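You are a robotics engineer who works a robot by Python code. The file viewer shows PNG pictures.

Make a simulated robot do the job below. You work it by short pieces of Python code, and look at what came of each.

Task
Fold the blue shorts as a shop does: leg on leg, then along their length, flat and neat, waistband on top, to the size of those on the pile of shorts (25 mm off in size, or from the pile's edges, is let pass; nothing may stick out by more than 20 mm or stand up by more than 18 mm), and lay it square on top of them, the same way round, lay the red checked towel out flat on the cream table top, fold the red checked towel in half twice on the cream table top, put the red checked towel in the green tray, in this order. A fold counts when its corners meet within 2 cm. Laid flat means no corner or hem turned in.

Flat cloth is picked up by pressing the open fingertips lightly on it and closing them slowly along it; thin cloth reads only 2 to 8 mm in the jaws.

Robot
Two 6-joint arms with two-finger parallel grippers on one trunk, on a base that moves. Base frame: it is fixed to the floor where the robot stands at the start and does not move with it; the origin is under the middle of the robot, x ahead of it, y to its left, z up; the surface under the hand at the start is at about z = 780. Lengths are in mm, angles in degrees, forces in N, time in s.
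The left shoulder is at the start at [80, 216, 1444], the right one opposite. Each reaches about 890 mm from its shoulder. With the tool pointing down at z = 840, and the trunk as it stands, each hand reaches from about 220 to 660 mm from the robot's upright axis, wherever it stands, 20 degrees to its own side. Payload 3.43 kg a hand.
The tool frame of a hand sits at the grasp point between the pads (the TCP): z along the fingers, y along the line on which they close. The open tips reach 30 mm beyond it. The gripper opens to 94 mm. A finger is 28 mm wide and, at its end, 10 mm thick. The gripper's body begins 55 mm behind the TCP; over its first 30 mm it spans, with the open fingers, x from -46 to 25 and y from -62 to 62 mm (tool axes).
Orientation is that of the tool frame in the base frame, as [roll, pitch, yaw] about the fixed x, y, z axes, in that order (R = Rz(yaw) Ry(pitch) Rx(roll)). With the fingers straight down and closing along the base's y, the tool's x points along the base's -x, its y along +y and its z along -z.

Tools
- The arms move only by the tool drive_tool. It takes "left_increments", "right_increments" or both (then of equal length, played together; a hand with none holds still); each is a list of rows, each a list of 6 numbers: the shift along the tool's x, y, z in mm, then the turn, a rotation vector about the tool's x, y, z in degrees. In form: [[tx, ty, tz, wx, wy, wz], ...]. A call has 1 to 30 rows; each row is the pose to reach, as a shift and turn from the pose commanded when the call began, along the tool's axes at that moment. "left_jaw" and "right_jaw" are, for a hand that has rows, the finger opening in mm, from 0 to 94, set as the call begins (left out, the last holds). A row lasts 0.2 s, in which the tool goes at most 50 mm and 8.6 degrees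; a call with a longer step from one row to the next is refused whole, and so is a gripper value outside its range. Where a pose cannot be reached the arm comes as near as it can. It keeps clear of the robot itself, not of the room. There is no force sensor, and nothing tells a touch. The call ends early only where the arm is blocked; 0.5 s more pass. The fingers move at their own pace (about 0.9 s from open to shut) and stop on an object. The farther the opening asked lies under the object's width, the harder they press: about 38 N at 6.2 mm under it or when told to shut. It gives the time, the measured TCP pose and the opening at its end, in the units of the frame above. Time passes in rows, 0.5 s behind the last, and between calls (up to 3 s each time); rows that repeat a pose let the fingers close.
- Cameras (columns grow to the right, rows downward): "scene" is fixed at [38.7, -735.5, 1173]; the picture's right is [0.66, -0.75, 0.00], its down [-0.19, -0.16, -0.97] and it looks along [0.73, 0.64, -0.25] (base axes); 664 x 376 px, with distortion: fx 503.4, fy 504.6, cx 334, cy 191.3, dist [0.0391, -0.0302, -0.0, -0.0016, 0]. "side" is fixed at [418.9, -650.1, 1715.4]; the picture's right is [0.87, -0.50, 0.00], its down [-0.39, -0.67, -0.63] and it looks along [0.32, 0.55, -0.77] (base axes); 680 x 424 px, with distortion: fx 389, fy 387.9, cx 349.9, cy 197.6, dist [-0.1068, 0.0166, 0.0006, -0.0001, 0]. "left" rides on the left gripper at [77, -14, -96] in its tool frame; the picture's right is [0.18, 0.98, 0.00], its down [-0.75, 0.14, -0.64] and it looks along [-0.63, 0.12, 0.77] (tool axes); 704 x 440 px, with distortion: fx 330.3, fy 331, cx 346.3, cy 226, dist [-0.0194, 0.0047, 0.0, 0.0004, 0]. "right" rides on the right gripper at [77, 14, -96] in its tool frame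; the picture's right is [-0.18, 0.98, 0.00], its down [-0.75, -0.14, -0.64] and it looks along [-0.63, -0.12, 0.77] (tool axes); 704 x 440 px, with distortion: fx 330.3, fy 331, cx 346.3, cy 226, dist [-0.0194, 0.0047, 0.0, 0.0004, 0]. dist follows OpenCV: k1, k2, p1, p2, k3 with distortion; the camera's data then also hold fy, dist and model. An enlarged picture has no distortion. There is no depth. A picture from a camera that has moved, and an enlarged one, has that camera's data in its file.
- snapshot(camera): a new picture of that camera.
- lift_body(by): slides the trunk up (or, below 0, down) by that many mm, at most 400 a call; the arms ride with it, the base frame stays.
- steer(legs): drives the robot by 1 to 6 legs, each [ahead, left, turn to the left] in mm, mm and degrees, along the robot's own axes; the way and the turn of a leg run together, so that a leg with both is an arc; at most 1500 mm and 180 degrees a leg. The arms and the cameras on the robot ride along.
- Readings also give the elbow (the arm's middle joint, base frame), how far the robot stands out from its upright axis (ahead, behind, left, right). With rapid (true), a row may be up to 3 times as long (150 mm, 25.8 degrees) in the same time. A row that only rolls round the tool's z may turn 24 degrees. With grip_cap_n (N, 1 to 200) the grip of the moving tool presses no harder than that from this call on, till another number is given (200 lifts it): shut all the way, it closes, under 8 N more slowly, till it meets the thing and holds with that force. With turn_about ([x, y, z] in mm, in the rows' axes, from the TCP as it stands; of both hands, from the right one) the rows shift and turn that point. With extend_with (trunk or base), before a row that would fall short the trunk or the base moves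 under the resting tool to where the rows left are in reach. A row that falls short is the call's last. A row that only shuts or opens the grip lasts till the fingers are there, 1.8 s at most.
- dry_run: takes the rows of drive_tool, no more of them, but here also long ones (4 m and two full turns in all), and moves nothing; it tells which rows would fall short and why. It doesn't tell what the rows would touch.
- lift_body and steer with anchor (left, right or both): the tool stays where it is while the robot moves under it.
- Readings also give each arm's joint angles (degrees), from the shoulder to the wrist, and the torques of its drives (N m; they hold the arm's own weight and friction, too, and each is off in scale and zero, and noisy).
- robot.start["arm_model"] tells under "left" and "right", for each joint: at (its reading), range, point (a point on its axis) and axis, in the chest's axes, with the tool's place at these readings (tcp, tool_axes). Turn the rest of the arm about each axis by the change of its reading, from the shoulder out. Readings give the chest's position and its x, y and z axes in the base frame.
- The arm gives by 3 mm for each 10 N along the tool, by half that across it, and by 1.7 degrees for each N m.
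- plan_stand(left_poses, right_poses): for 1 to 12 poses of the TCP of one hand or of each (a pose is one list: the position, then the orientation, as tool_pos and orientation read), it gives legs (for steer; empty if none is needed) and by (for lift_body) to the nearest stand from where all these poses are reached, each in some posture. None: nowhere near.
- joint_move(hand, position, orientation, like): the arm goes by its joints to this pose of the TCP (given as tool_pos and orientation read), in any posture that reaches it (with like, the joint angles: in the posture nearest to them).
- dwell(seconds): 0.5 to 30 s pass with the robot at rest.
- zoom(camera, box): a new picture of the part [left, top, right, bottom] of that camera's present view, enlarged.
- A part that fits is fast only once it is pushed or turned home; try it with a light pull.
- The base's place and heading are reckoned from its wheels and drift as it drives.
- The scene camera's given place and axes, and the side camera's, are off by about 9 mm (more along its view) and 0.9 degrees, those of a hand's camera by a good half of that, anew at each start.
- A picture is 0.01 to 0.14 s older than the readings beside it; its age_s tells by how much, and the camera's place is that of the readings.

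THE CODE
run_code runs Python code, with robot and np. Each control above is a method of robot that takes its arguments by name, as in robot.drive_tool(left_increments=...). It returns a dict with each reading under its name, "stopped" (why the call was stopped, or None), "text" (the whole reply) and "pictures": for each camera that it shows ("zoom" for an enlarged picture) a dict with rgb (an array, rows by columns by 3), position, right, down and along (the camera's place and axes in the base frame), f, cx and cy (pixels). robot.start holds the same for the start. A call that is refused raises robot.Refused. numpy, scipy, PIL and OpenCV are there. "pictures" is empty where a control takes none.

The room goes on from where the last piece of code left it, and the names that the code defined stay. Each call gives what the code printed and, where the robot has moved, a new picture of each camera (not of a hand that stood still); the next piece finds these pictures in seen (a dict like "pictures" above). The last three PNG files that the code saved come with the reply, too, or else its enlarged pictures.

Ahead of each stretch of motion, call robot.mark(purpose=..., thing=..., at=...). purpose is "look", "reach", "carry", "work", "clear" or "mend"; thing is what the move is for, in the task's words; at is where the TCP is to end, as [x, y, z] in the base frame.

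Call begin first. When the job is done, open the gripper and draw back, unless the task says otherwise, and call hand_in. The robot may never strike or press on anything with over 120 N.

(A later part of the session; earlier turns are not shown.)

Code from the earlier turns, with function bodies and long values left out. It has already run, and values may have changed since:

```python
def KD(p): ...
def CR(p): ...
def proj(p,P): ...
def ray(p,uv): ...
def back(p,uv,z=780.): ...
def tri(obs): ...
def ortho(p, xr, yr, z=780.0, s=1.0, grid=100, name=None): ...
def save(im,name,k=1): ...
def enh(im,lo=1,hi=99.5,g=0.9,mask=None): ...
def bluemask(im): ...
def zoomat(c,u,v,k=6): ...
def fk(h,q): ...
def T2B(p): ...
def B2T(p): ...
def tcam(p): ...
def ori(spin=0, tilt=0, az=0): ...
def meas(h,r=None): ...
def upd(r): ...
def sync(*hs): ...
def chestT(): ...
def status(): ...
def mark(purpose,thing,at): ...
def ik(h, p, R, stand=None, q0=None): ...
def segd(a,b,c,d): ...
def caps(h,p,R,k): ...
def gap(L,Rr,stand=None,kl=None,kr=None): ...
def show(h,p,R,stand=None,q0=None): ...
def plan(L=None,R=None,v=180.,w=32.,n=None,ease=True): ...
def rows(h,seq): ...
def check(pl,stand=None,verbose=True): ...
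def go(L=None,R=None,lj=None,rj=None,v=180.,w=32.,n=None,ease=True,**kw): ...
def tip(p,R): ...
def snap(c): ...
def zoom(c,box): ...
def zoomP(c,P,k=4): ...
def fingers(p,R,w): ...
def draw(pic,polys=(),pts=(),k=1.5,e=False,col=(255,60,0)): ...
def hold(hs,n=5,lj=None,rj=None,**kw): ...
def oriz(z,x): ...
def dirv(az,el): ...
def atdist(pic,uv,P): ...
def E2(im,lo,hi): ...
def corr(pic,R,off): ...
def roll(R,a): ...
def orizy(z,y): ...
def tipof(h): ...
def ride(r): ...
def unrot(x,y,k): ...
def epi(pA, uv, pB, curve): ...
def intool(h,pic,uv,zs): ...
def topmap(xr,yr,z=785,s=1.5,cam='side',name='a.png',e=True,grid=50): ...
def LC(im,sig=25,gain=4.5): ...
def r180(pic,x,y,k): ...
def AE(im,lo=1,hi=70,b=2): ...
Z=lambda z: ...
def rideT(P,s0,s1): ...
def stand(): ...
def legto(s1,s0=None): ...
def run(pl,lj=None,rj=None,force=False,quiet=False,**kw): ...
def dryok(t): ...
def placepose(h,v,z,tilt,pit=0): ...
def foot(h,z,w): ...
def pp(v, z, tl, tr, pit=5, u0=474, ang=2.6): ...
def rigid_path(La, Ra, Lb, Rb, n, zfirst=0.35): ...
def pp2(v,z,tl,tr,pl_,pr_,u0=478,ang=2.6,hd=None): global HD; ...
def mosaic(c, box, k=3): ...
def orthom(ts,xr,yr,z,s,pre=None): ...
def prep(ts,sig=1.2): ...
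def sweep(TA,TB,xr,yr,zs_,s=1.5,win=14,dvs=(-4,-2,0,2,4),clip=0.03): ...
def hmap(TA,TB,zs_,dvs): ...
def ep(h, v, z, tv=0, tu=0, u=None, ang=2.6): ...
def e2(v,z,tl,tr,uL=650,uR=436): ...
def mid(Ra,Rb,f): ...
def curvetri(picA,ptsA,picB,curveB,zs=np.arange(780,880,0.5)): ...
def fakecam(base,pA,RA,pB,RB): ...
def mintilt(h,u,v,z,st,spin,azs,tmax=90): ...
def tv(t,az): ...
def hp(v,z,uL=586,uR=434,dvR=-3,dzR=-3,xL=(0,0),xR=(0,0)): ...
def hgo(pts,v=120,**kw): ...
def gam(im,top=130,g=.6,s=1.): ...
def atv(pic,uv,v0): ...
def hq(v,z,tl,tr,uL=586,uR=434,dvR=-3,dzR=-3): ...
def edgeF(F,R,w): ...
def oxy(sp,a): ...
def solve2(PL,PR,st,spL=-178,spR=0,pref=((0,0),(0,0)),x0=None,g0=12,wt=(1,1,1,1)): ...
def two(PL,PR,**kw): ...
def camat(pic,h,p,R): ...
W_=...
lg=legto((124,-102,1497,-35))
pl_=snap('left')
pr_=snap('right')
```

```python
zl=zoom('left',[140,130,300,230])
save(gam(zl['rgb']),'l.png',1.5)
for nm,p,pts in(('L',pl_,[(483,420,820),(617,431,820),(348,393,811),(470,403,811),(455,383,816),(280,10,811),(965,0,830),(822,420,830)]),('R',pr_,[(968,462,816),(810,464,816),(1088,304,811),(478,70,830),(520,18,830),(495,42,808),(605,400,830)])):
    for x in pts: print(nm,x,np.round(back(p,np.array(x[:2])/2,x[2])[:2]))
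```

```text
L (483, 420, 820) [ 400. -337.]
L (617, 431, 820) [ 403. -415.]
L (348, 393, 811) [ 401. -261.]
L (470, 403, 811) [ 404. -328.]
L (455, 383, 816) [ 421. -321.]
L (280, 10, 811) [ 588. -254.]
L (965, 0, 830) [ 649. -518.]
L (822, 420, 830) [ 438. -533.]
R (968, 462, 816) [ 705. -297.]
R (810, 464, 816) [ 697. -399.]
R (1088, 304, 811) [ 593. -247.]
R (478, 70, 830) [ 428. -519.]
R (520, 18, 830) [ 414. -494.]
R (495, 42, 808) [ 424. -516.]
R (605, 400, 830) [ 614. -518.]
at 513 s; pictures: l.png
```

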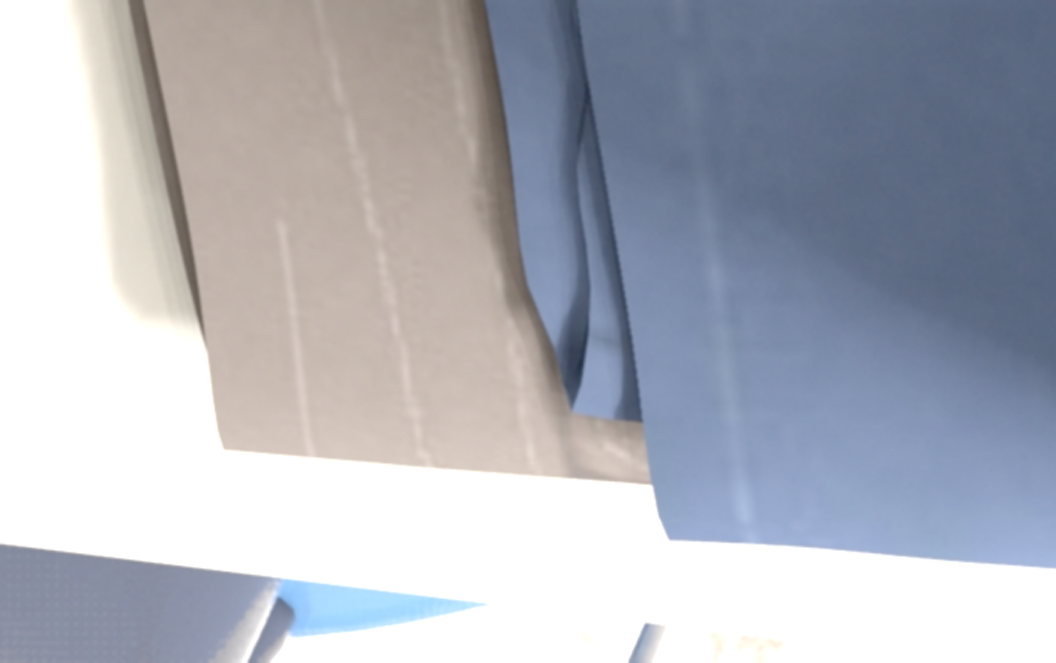

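```python
mark('work','blue shorts',[576,-262,875])
W_=[two((577,-345,960),(451,-351,960),pref=((0,-10),(0,-10))),two((576,-298,900),(450,-305,900),pref=((0,-16),(0,-16))),two((575,-274,852),(449,-281,852),pref=((0,-22),(0,-22)))]
go(L=[a for a,b in W_],R=[b for a,b in W_],v=100,w=20)
pl_=snap('left');pr_=snap('right')
save(gam(pl_['rgb']),'l.png',2);save(gam(pr_['rgb']),'r.png',2)
```

```text
(577, -345, 960) (451, -351, 960) [ -1. -11.   2.  -9.] 0.1 12
(576, -298, 900) (450, -305, 900) [ -2. -18.   2. -14.] 0.2 12
(575, -274, 852) (449, -281, 852) [ -1. -24.   0. -14.] 0.6 12
left rows 12 margin 12 (j6 row 0) Dmax 548 elbow zmin 1134 dq 4 q end [  -3.   -2.    0.   86.   20.  -72. -145.]
right rows 12 margin 7 (j6 row 0) Dmax 577 elbow zmin 1139 dq 4 q end [-50.   7.   0.  78. -14. -89.  16.]
arm gap 12 row 9
left [ 576.7 -262.4  881. ] err [ 1.  -0.4  1.5] ang 0.4 w 5.0 q [-2.8, -1.9, 0.0, 86.8, 20.3, -71.6, -144.5]
right [ 446.3 -274.3  880.9] err [-2.5 -0.7 -0.2] ang 0.3 w 6.5 q [-49.9, 6.9, 0.0, 78.8, -13.8, -89.0, 15.6]
chest [ 123.7 -102.1 1497.4] hdg -35.1 t 515.7 stopped None
at 516 s; pictures: scene, right, left, side, l.png, r.png
```

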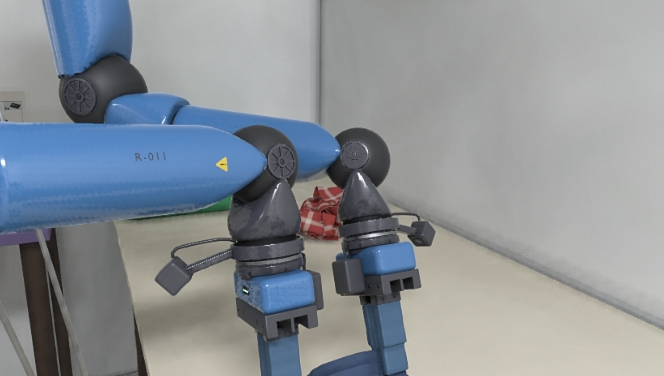

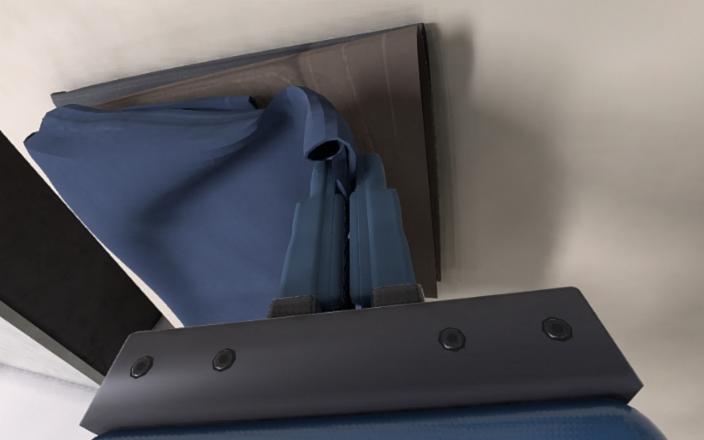

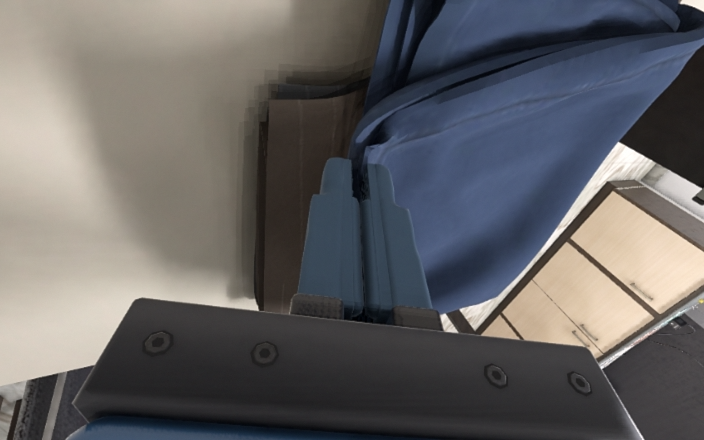

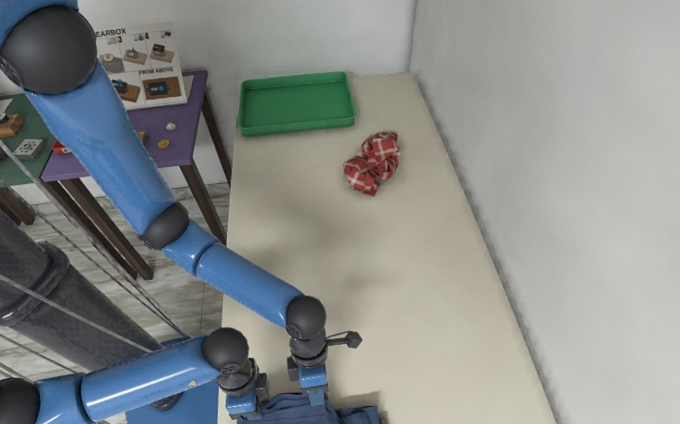

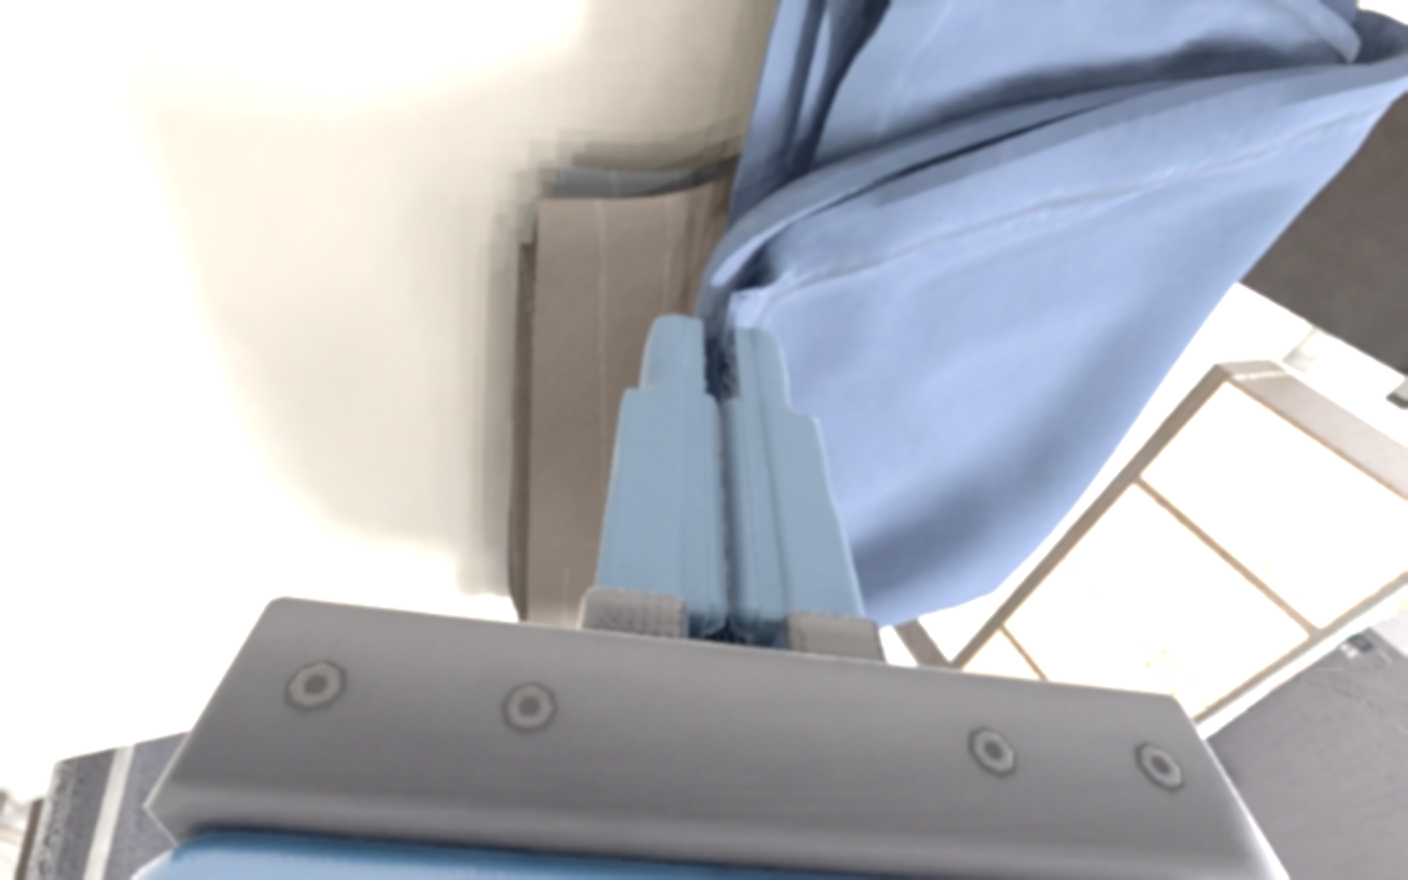

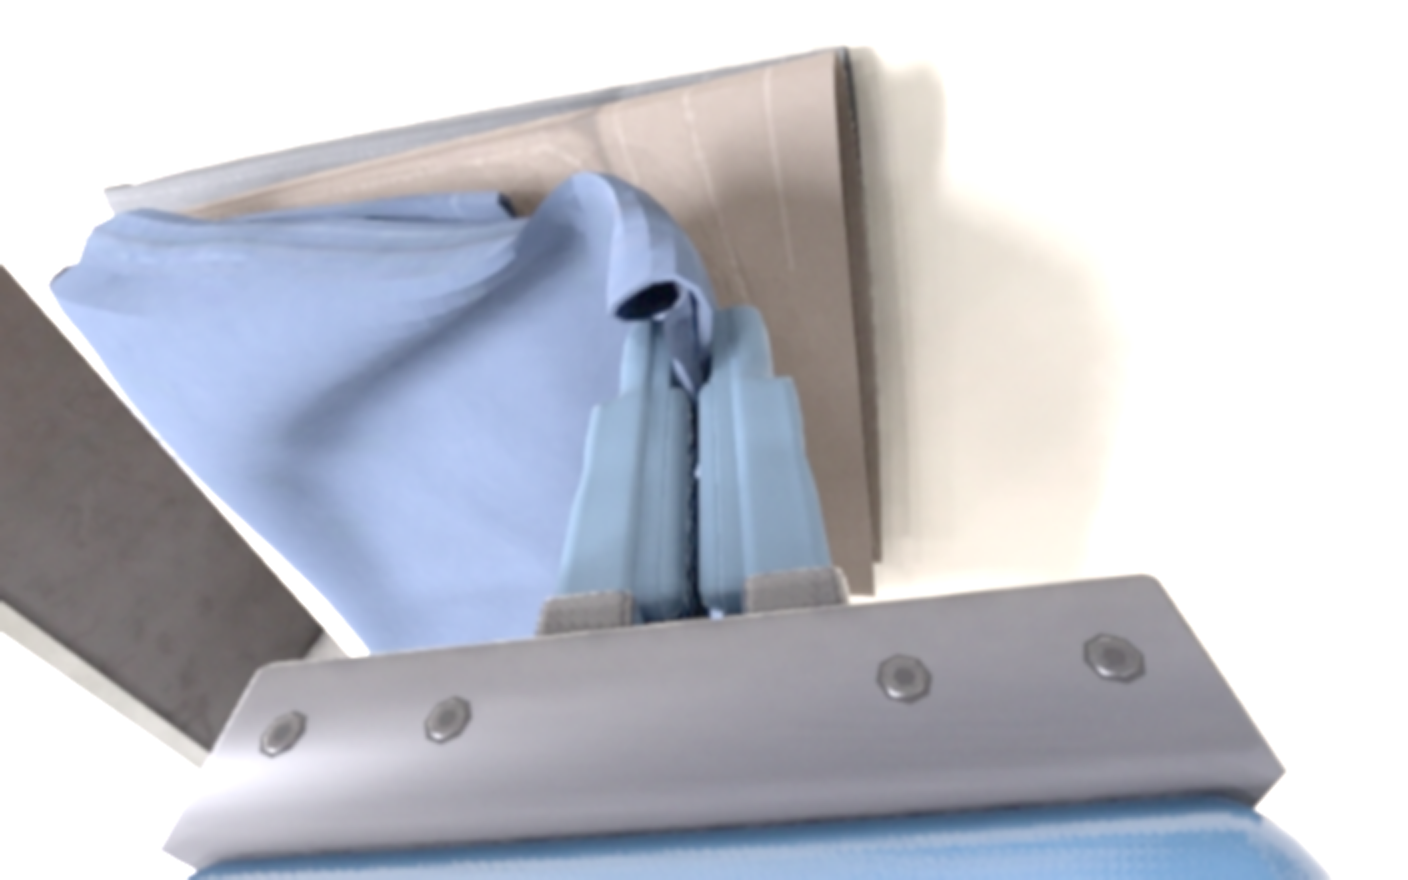

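```python
for nm,p,pts in(('L',pl_,[(1405,85),(1240,285),(1100,465),(995,590),(1358,55),(1350,10)]),('R',pr_,[(52,285),(100,228),(130,210),(200,470),(370,650),(106,190),(500,193),(587,173),(835,52)])):
    print(nm,np.round(p['position']))
    for x in pts: print(nm,x,[np.round(back(p,np.array(x)/2,z)[:2]).tolist() for z in(800,811,825,835,845)])
zl=zoom('left',[400,0,704,190]);zr=zoom('right',[0,50,304,240])
save(gam(zl['rgb']),'l.png',1.5);save(gam(zr['rgb']),'r.png',1.5)
```

```text
L [ 652. -209.  961.]
L (1405, 85) [[656.0, -615.0], [656.0, -587.0], [655.0, -552.0], [655.0, -526.0], [655.0, -501.0]]
L (1240, 285) [[561.0, -615.0], [567.0, -587.0], [575.0, -552.0], [581.0, -526.0], [587.0, -501.0]]
L (1100, 465) [[432.0, -625.0], [447.0, -597.0], [466.0, -561.0], [480.0, -535.0], [494.0, -509.0]]
L (995, 590) [[298.0, -626.0], [323.0, -597.0], [353.0, -561.0], [376.0, -535.0], [398.0, -509.0]]
L (1358, 55) [[660.0, -563.0], [659.0, -538.0], [659.0, -507.0], [658.0, -485.0], [658.0, -463.0]]
L (1350, 10) [[671.0, -536.0], [669.0, -513.0], [668.0, -485.0], [667.0, -465.0], [665.0, -444.0]]
R [ 370. -238.  972.]
R (52, 285) [[439.0, -571.0], [434.0, -550.0], [429.0, -523.0], [425.0, -504.0], [421.0, -484.0]]
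R (100, 228) [[419.0, -520.0], [416.0, -502.0], [412.0, -479.0], [409.0, -462.0], [406.0, -446.0]]
R (130, 210) [[415.0, -499.0], [412.0, -482.0], [408.0, -461.0], [406.0, -446.0], [403.0, -431.0]]
R (200, 470) [[543.0, -581.0], [532.0, -559.0], [518.0, -531.0], [508.0, -512.0], [498.0, -492.0]]
R (370, 650) [[706.0, -573.0], [684.0, -552.0], [657.0, -524.0], [638.0, -505.0], [618.0, -486.0]]
R (106, 190) [[407.0, -503.0], [405.0, -486.0], [402.0, -465.0], [400.0, -449.0], [397.0, -434.0]]
R (500, 193) [[424.0, -351.0], [421.0, -344.0], [416.0, -334.0], [413.0, -328.0], [410.0, -321.0]]
R (587, 173) [[422.0, -322.0], [418.0, -317.0], [414.0, -310.0], [411.0, -305.0], [408.0, -300.0]]
R (835, 52) [[402.0, -254.0], [400.0, -253.0], [397.0, -252.0], [396.0, -251.0], [394.0, -250.0]]
at 516 s; pictures: l.png, r.png
```

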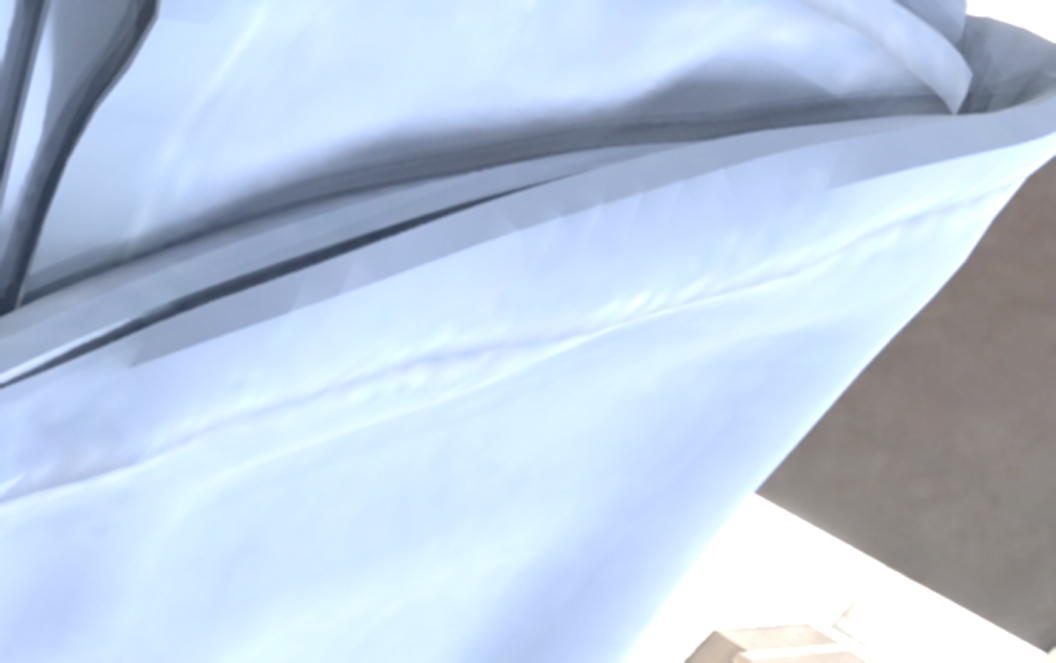

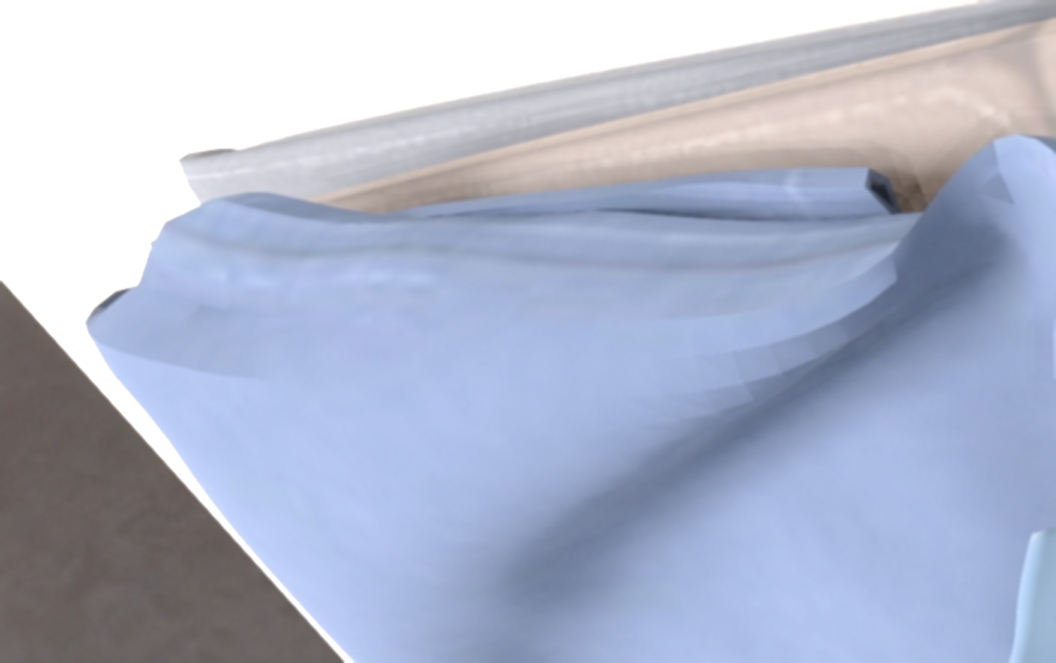

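```python
W_=[two((575,-266,840),(449,-273,838),pref=((0,-24),(0,-22))),two((575,-267,831),(449,-274,829),pref=((0,-24),(0,-22)))]
go(L=[a for a,b in W_],R=[b for a,b in W_],v=50,w=20)
mark('clear','blue shorts',[576,-205,870])
hold(['left','right'],2,lj=17,rj=17)
zl=zoom('left',[230,90,490,252]);zr=zoom('right',[230,70,490,232])
save(gam(zl['rgb']),'l.png',1.2);save(gam(zr['rgb']),'r.png',1.2)
```

```text
(575, -266, 840) (449, -273, 838) [ -1. -25.  -1. -13.] 0.8 12
(575, -267, 831) (449, -274, 829) [ -1. -25.  -1. -13.] 0.8 12
left rows 4 margin 24 (j7 row 3) Dmax 561 elbow zmin 1134 dq 2 q end [  -1.   -2.    0.   82.   22.  -67. -148.]
right rows 4 margin 27 (j6 row 0) Dmax 596 elbow zmin 1144 dq 3 q end [-50.   9.   0.  71. -13. -85.  17.]
arm gap 12 row 0
left [ 575.2 -255.5  859.6] err [-0.3 -1.   1.3] ang 0.4 w 5.0 q [-1.5, -2.1, 0.0, 82.9, 21.5, -67.9, -147.6]
right [ 448.6 -269.2  860.5] err [-0.9 -2.1  2.3] ang 0.2 w 6.5 q [-50.0, 8.9, 0.0, 72.3, -12.4, -85.8, 16.3]
chest [ 123.4 -101.7 1497.4] hdg -35.1 t 517.1 stopped None
at 523 s; pictures: scene, right, left, side, l.png, r.png
```

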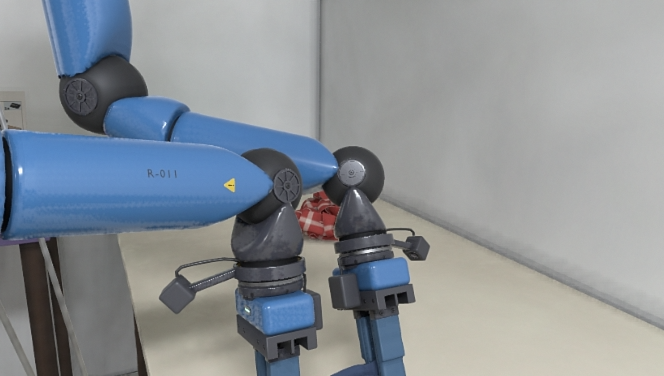

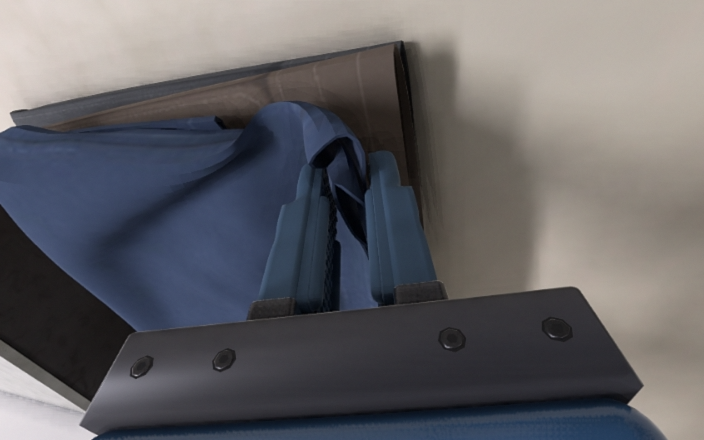

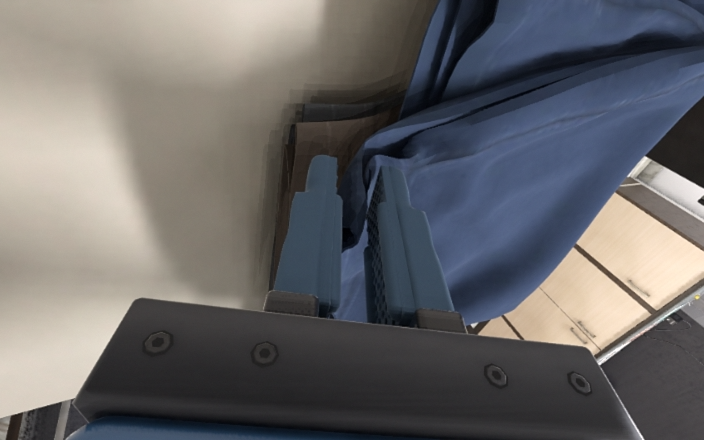

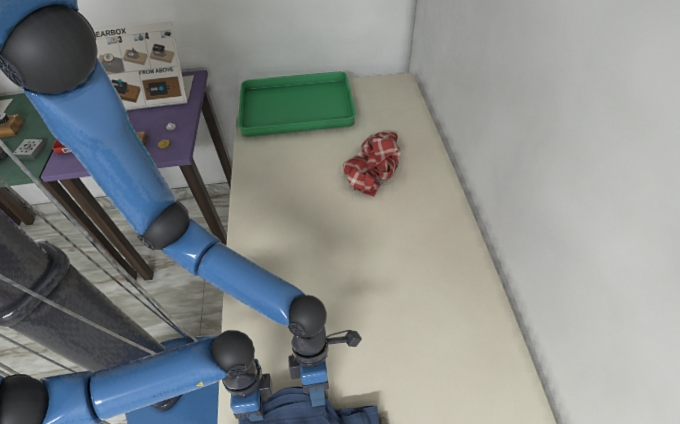

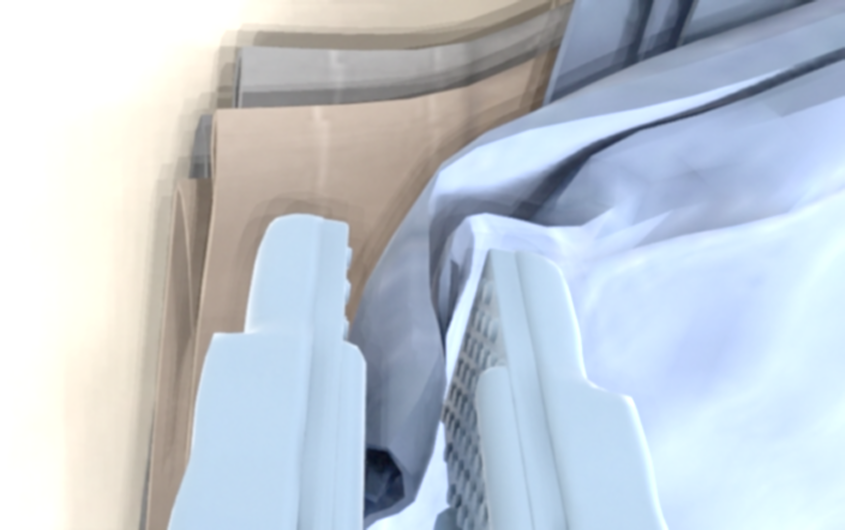

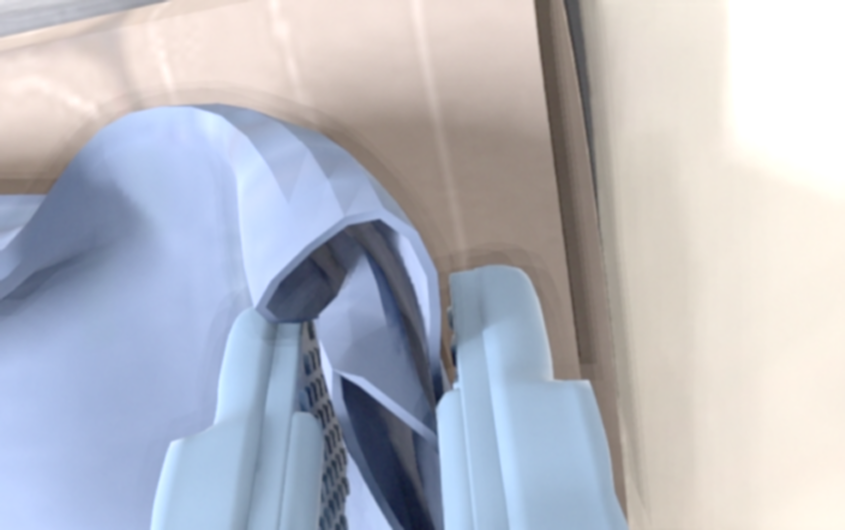

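```python
s_=stand();lg=legto((s_[0],s_[1]+62,s_[2],s_[3]));print(lg)
ride(robot.steer(legs=[lg]));sync();status();print(tipof('left'),tipof('right'))
pl_=snap('left');pr_=snap('right')
save(gam(pl_['rgb']),'l.png',2);save(gam(pr_['rgb']),'r.png',2)
topmap((380,760),(-400,-200),825,3,name='t.png',grid=25)
```

```text
[-35.7, 50.7, 0.0]
left [ 576.2 -195.   859. ] err [0. 0. 0.] ang 0.0 w 17.1 q [-1.2, -2.0, 0.0, 82.6, 22.2, -67.8, -148.1]
right [ 449.  -207.9  858. ] err [0. 0. 0.] ang 0.0 w 17.2 q [-50.1, 8.8, 0.0, 72.3, -12.4, -85.7, 16.3]
chest [ 124.7  -41.6 1497.9] hdg -35.2 t 525.1 stopped None
[ 575.7 -207.5  831.7] [ 448.4 -214.7  828.8]
at 525 s; pictures: scene, right, left, side, l.png, r.png, t.png
```

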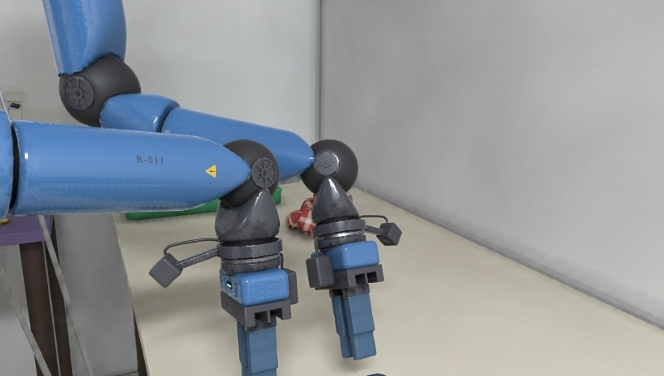

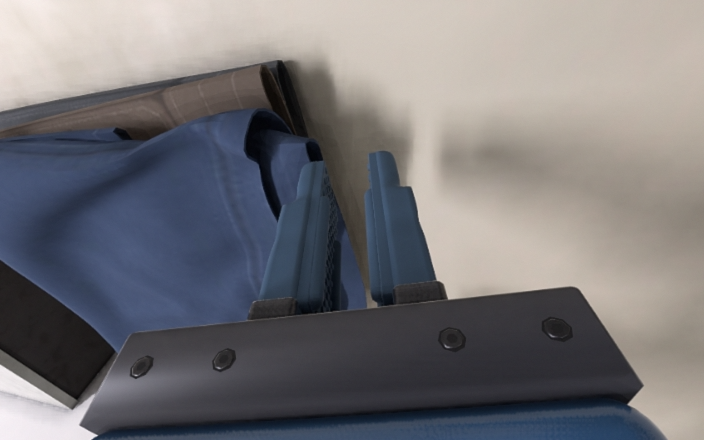

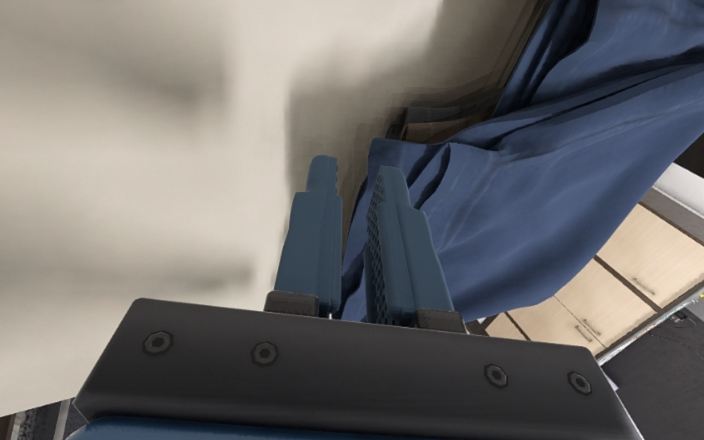

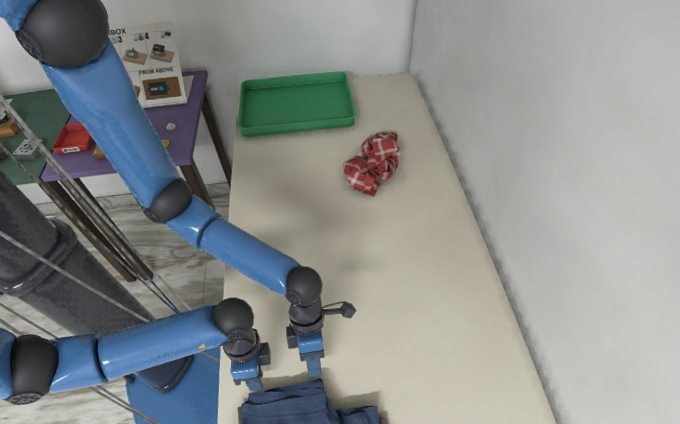

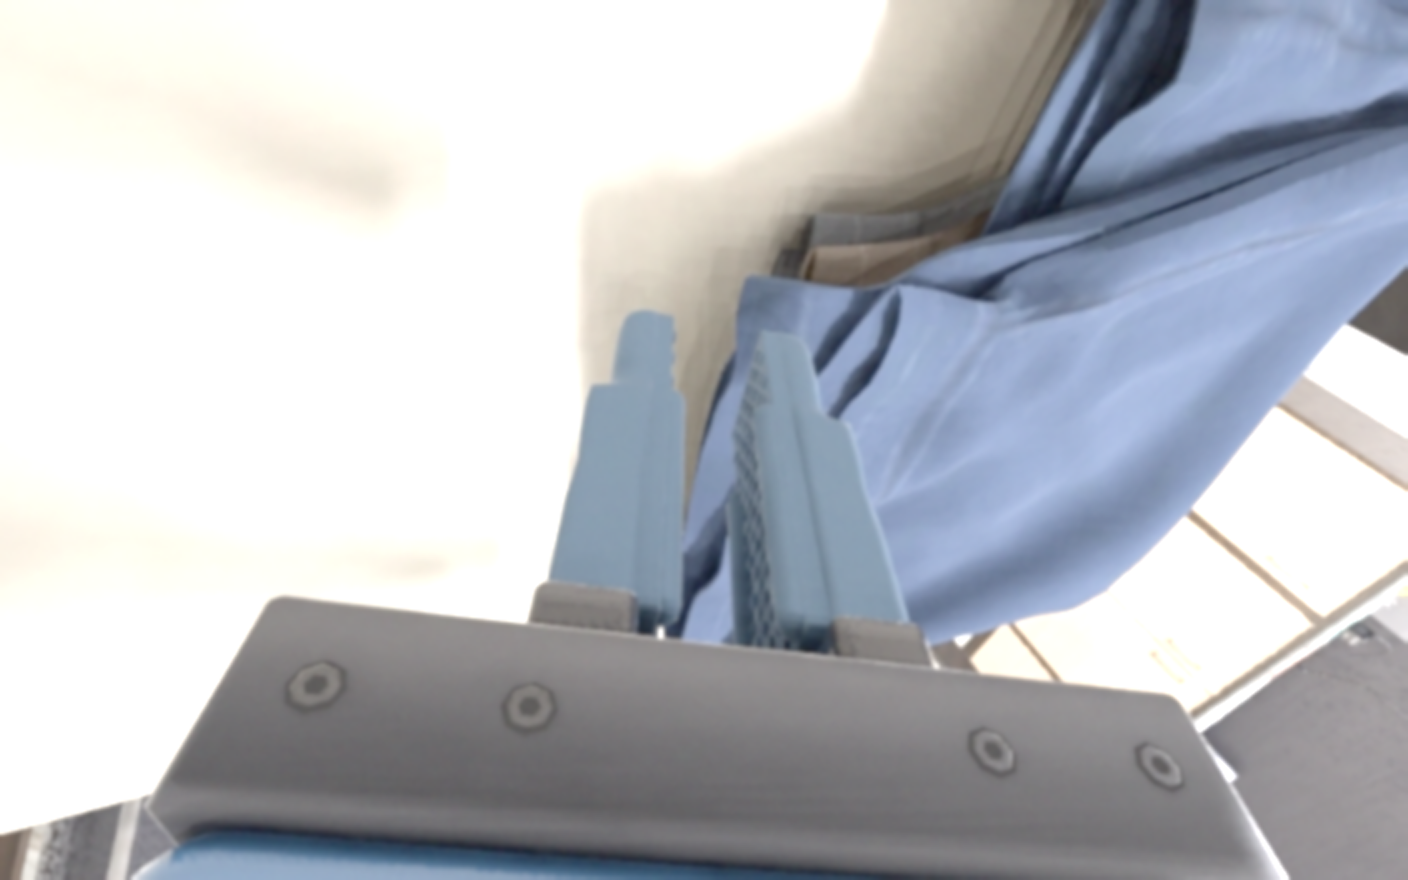

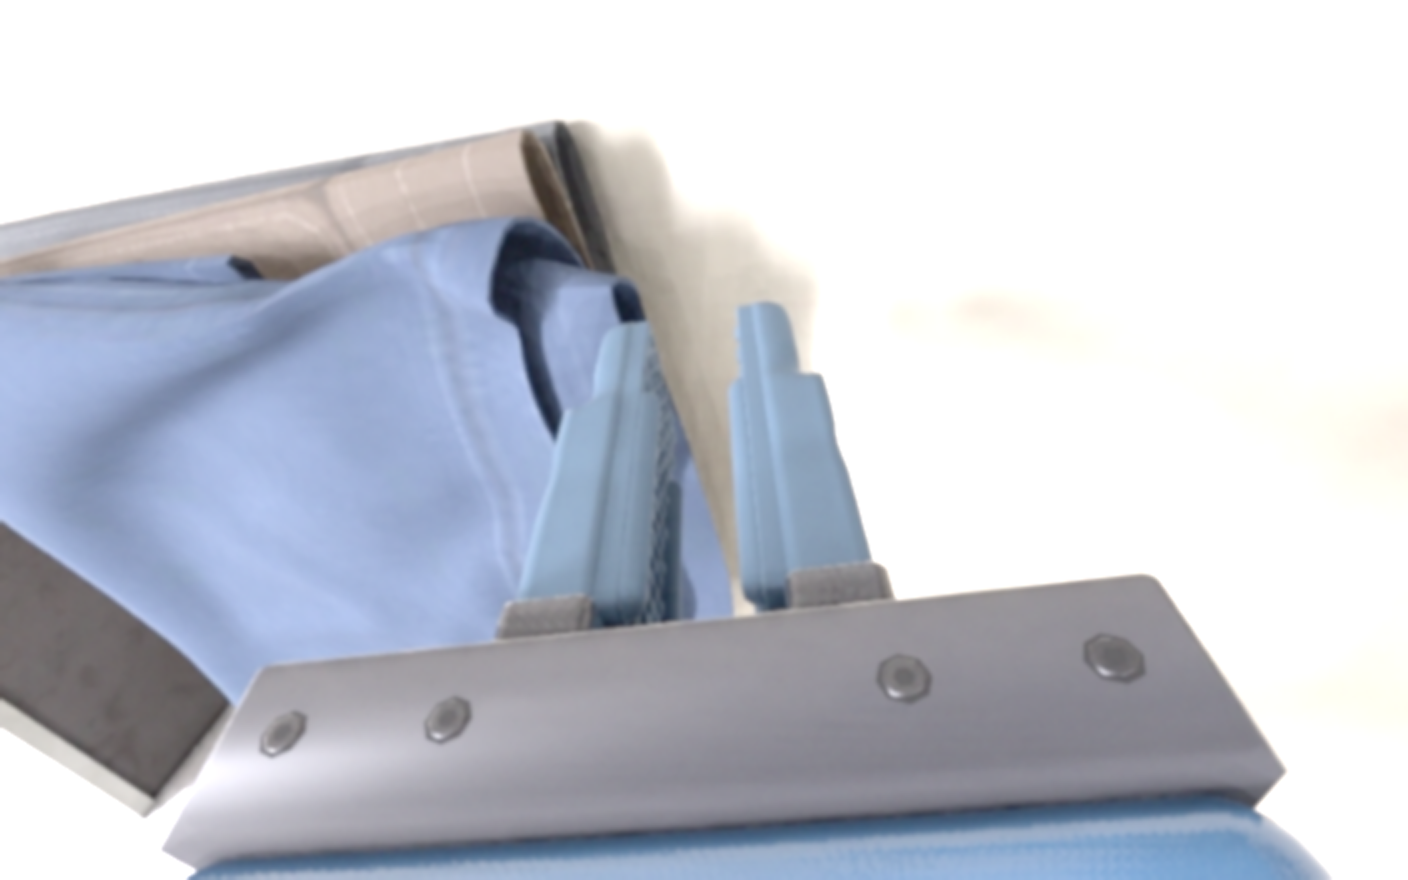

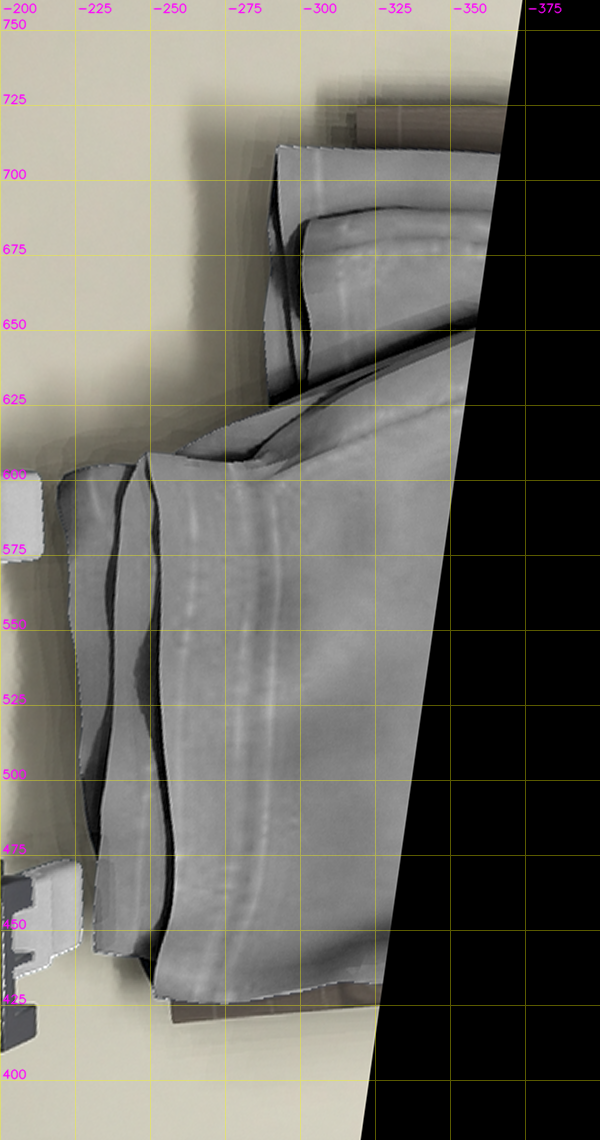

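```python
mark('mend','blue shorts',[640,-500,930])
go(L=[tip([590,-212,880],oxy(-178,[0,-14])),tip([620,-290,905],oxy(-178,[0,-6]))],R=[tip([446,-220,878],oxy(0,[0,-9])),tip([440,-300,900],oxy(0,[2,-4]))],v=150,w=25)
lg=legto((124,-222,1497,-35));ride(robot.steer(legs=[lg]));sync();status();print(tipof('left'),tipof('right'))
pl_=snap('left');pr_=snap('right')
save(gam(pl_['rgb']),'l.png',2);save(gam(pr_['rgb']),'r.png',2)
```

```text
left rows 7 margin 27 (j7 row 0) Dmax 590 elbow zmin 1135 dq 6 q end [ -14.   18.    0.   73.    4.  -87. -129.]
right rows 7 margin 21 (j6 row 4) Dmax 583 elbow zmin 1137 dq 6 q end [-32.   2.   0.  95.  -4. -94.  -3.]
arm gap 13 row 1
left [ 621.  -285.3  936.1] err [1.  1.6 1.3] ang 0.4 w 17.1 q [-13.7, 18.2, 0.0, 74.0, 4.0, -87.5, -128.9]
right [ 437.1 -297.3  930.5] err [-1.9  0.6  0.6] ang 0.1 w 17.2 q [-32.2, 1.5, 0.0, 94.9, -3.9, -94.3, -3.3]
chest [ 123.2  -38.8 1497.1] hdg -35.2 t 527.1 stopped None
left [ 618.6 -466.3  935.2] err [0. 0. 0.] ang 0.0 w 17.1 q [-13.7, 18.1, 0.0, 74.1, 4.0, -87.5, -128.9]
right [ 436.9 -477.4  930.5] err [0. 0. 0.] ang 0.0 w 17.2 q [-32.2, 1.5, 0.0, 94.9, -4.0, -94.3, -3.3]
chest [ 122.6 -225.6 1496.7] hdg -35.1 t 529.3 stopped None
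[ 618.7 -469.6  905.4] [ 437.9 -479.5  900.6]
at 529 s; pictures: scene, right, left, side, l.png, r.png
```

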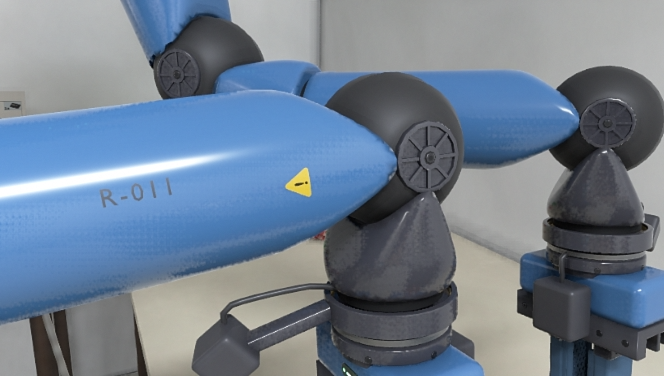

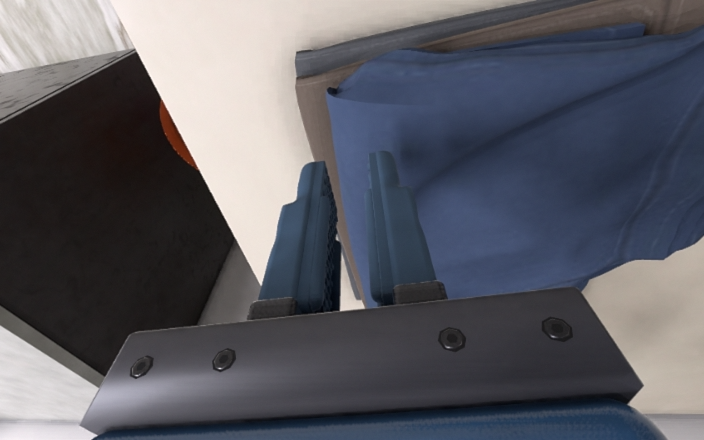

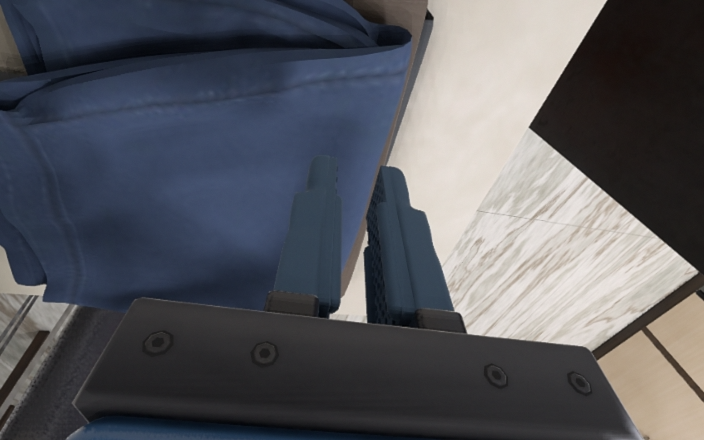

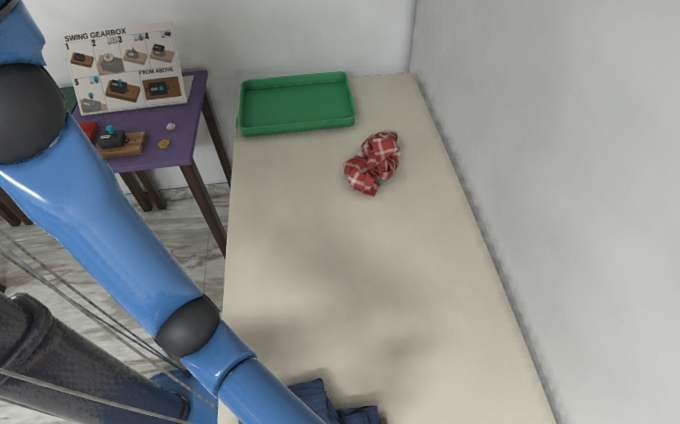

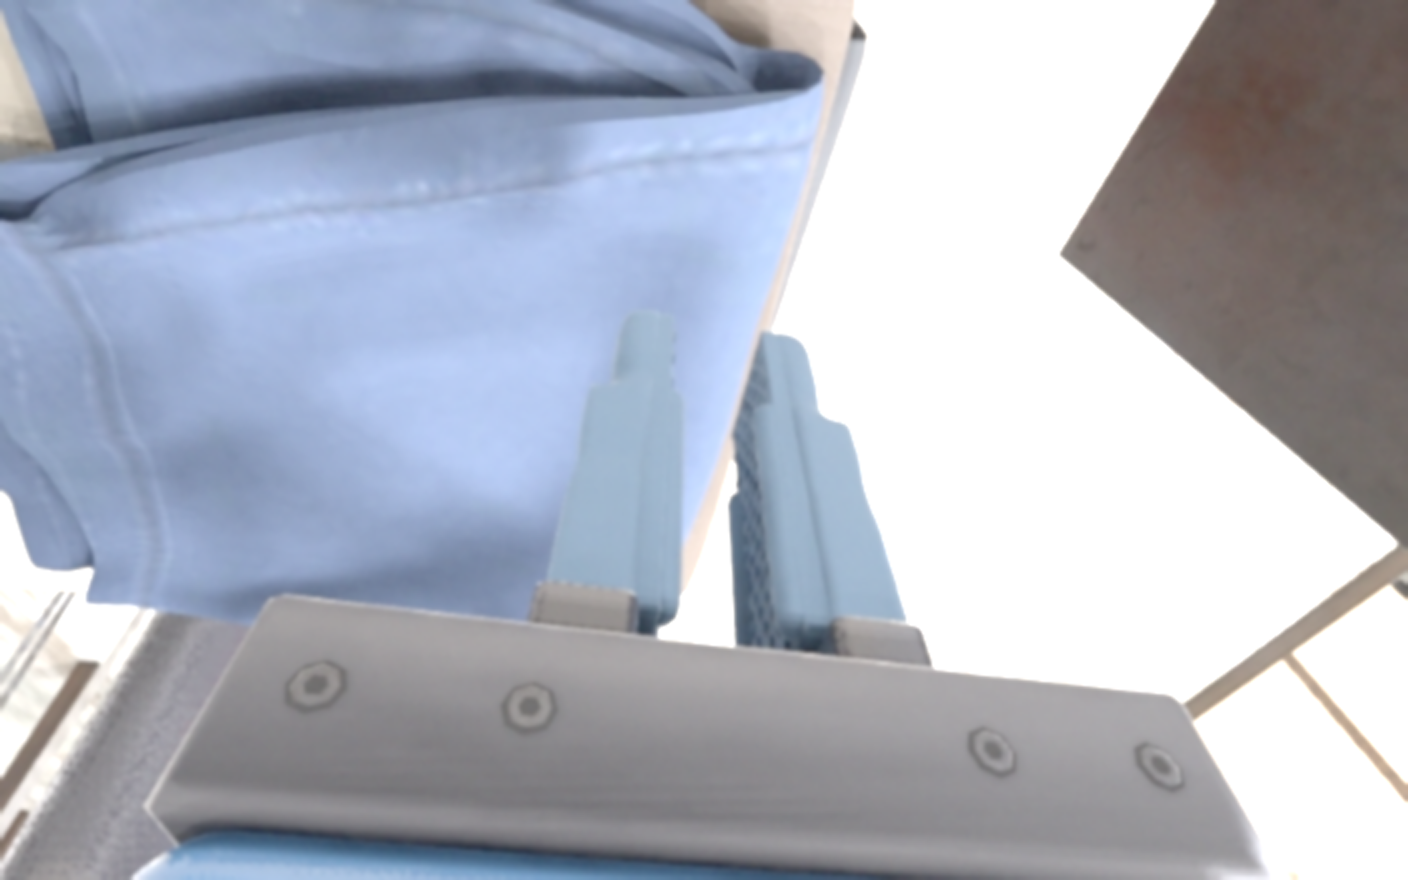

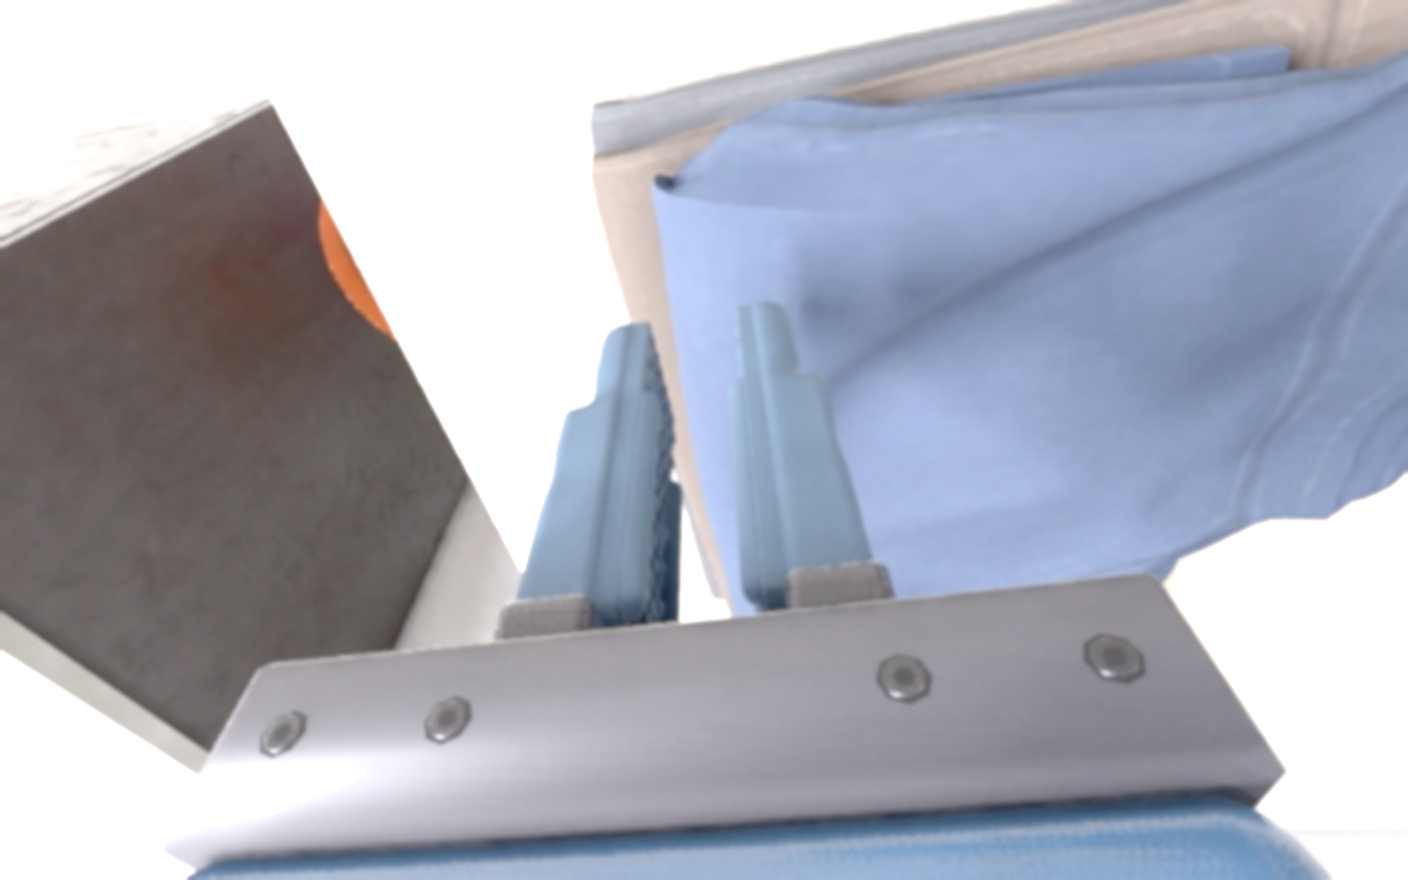

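```python
zl=zoom('left',[290,0,450,100]);zr=zoom('right',[280,20,460,132])
save(gam(zl['rgb']),'l.png',1.5);save(gam(zr['rgb']),'r.png',1.5)
for nm,p,pts in(('L',pl_,[(822,75,830),(790,230,830),(730,420,830),(683,545,830),(853,10,808),(810,200,808),(765,330,808),(683,590,808),(735,42,815),(760,90,828),(690,0,815)]),('R',pr_,[(653,182,830),(675,350,830),(735,600,830),(594,160,808),(630,310,808),(730,612,808),(800,98,828),(1285,48,822),(594,105,790)])):
    print(nm,np.round(p['position']))
    for x in pts: print(nm,x,np.round(back(p,np.array(x[:2])/2,x[2])[:2]))
TA=prep(mosaic('left',[0,0,440,300]));TB=prep(mosaic('right',[300,20,704,300]))
```

```text
L [ 694. -440. 1029.]
L (822, 75, 830) [ 667. -504.]
L (790, 230, 830) [ 623. -509.]
L (730, 420, 830) [ 546. -510.]
L (683, 545, 830) [ 472. -507.]
L (853, 10, 808) [ 681. -514.]
L (810, 200, 808) [ 627. -520.]
L (765, 330, 808) [ 575. -520.]
L (683, 590, 808) [ 411. -523.]
L (735, 42, 815) [ 667. -481.]
L (760, 90, 828) [ 659. -488.]
L (690, 0, 815) [ 674. -466.]
R [ 355. -458. 1024.]
R (653, 182, 830) [ 422. -495.]
R (675, 350, 830) [ 480. -500.]
R (735, 600, 830) [ 630. -501.]
R (594, 160, 808) [ 419. -516.]
R (630, 310, 808) [ 474. -518.]
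R (730, 612, 808) [ 672. -510.]
R (800, 98, 828) [ 407. -451.]
R (1285, 48, 822) [ 417. -328.]
R (594, 105, 790) [ 408. -516.]
at 529 s; pictures: l.png, r.png
```

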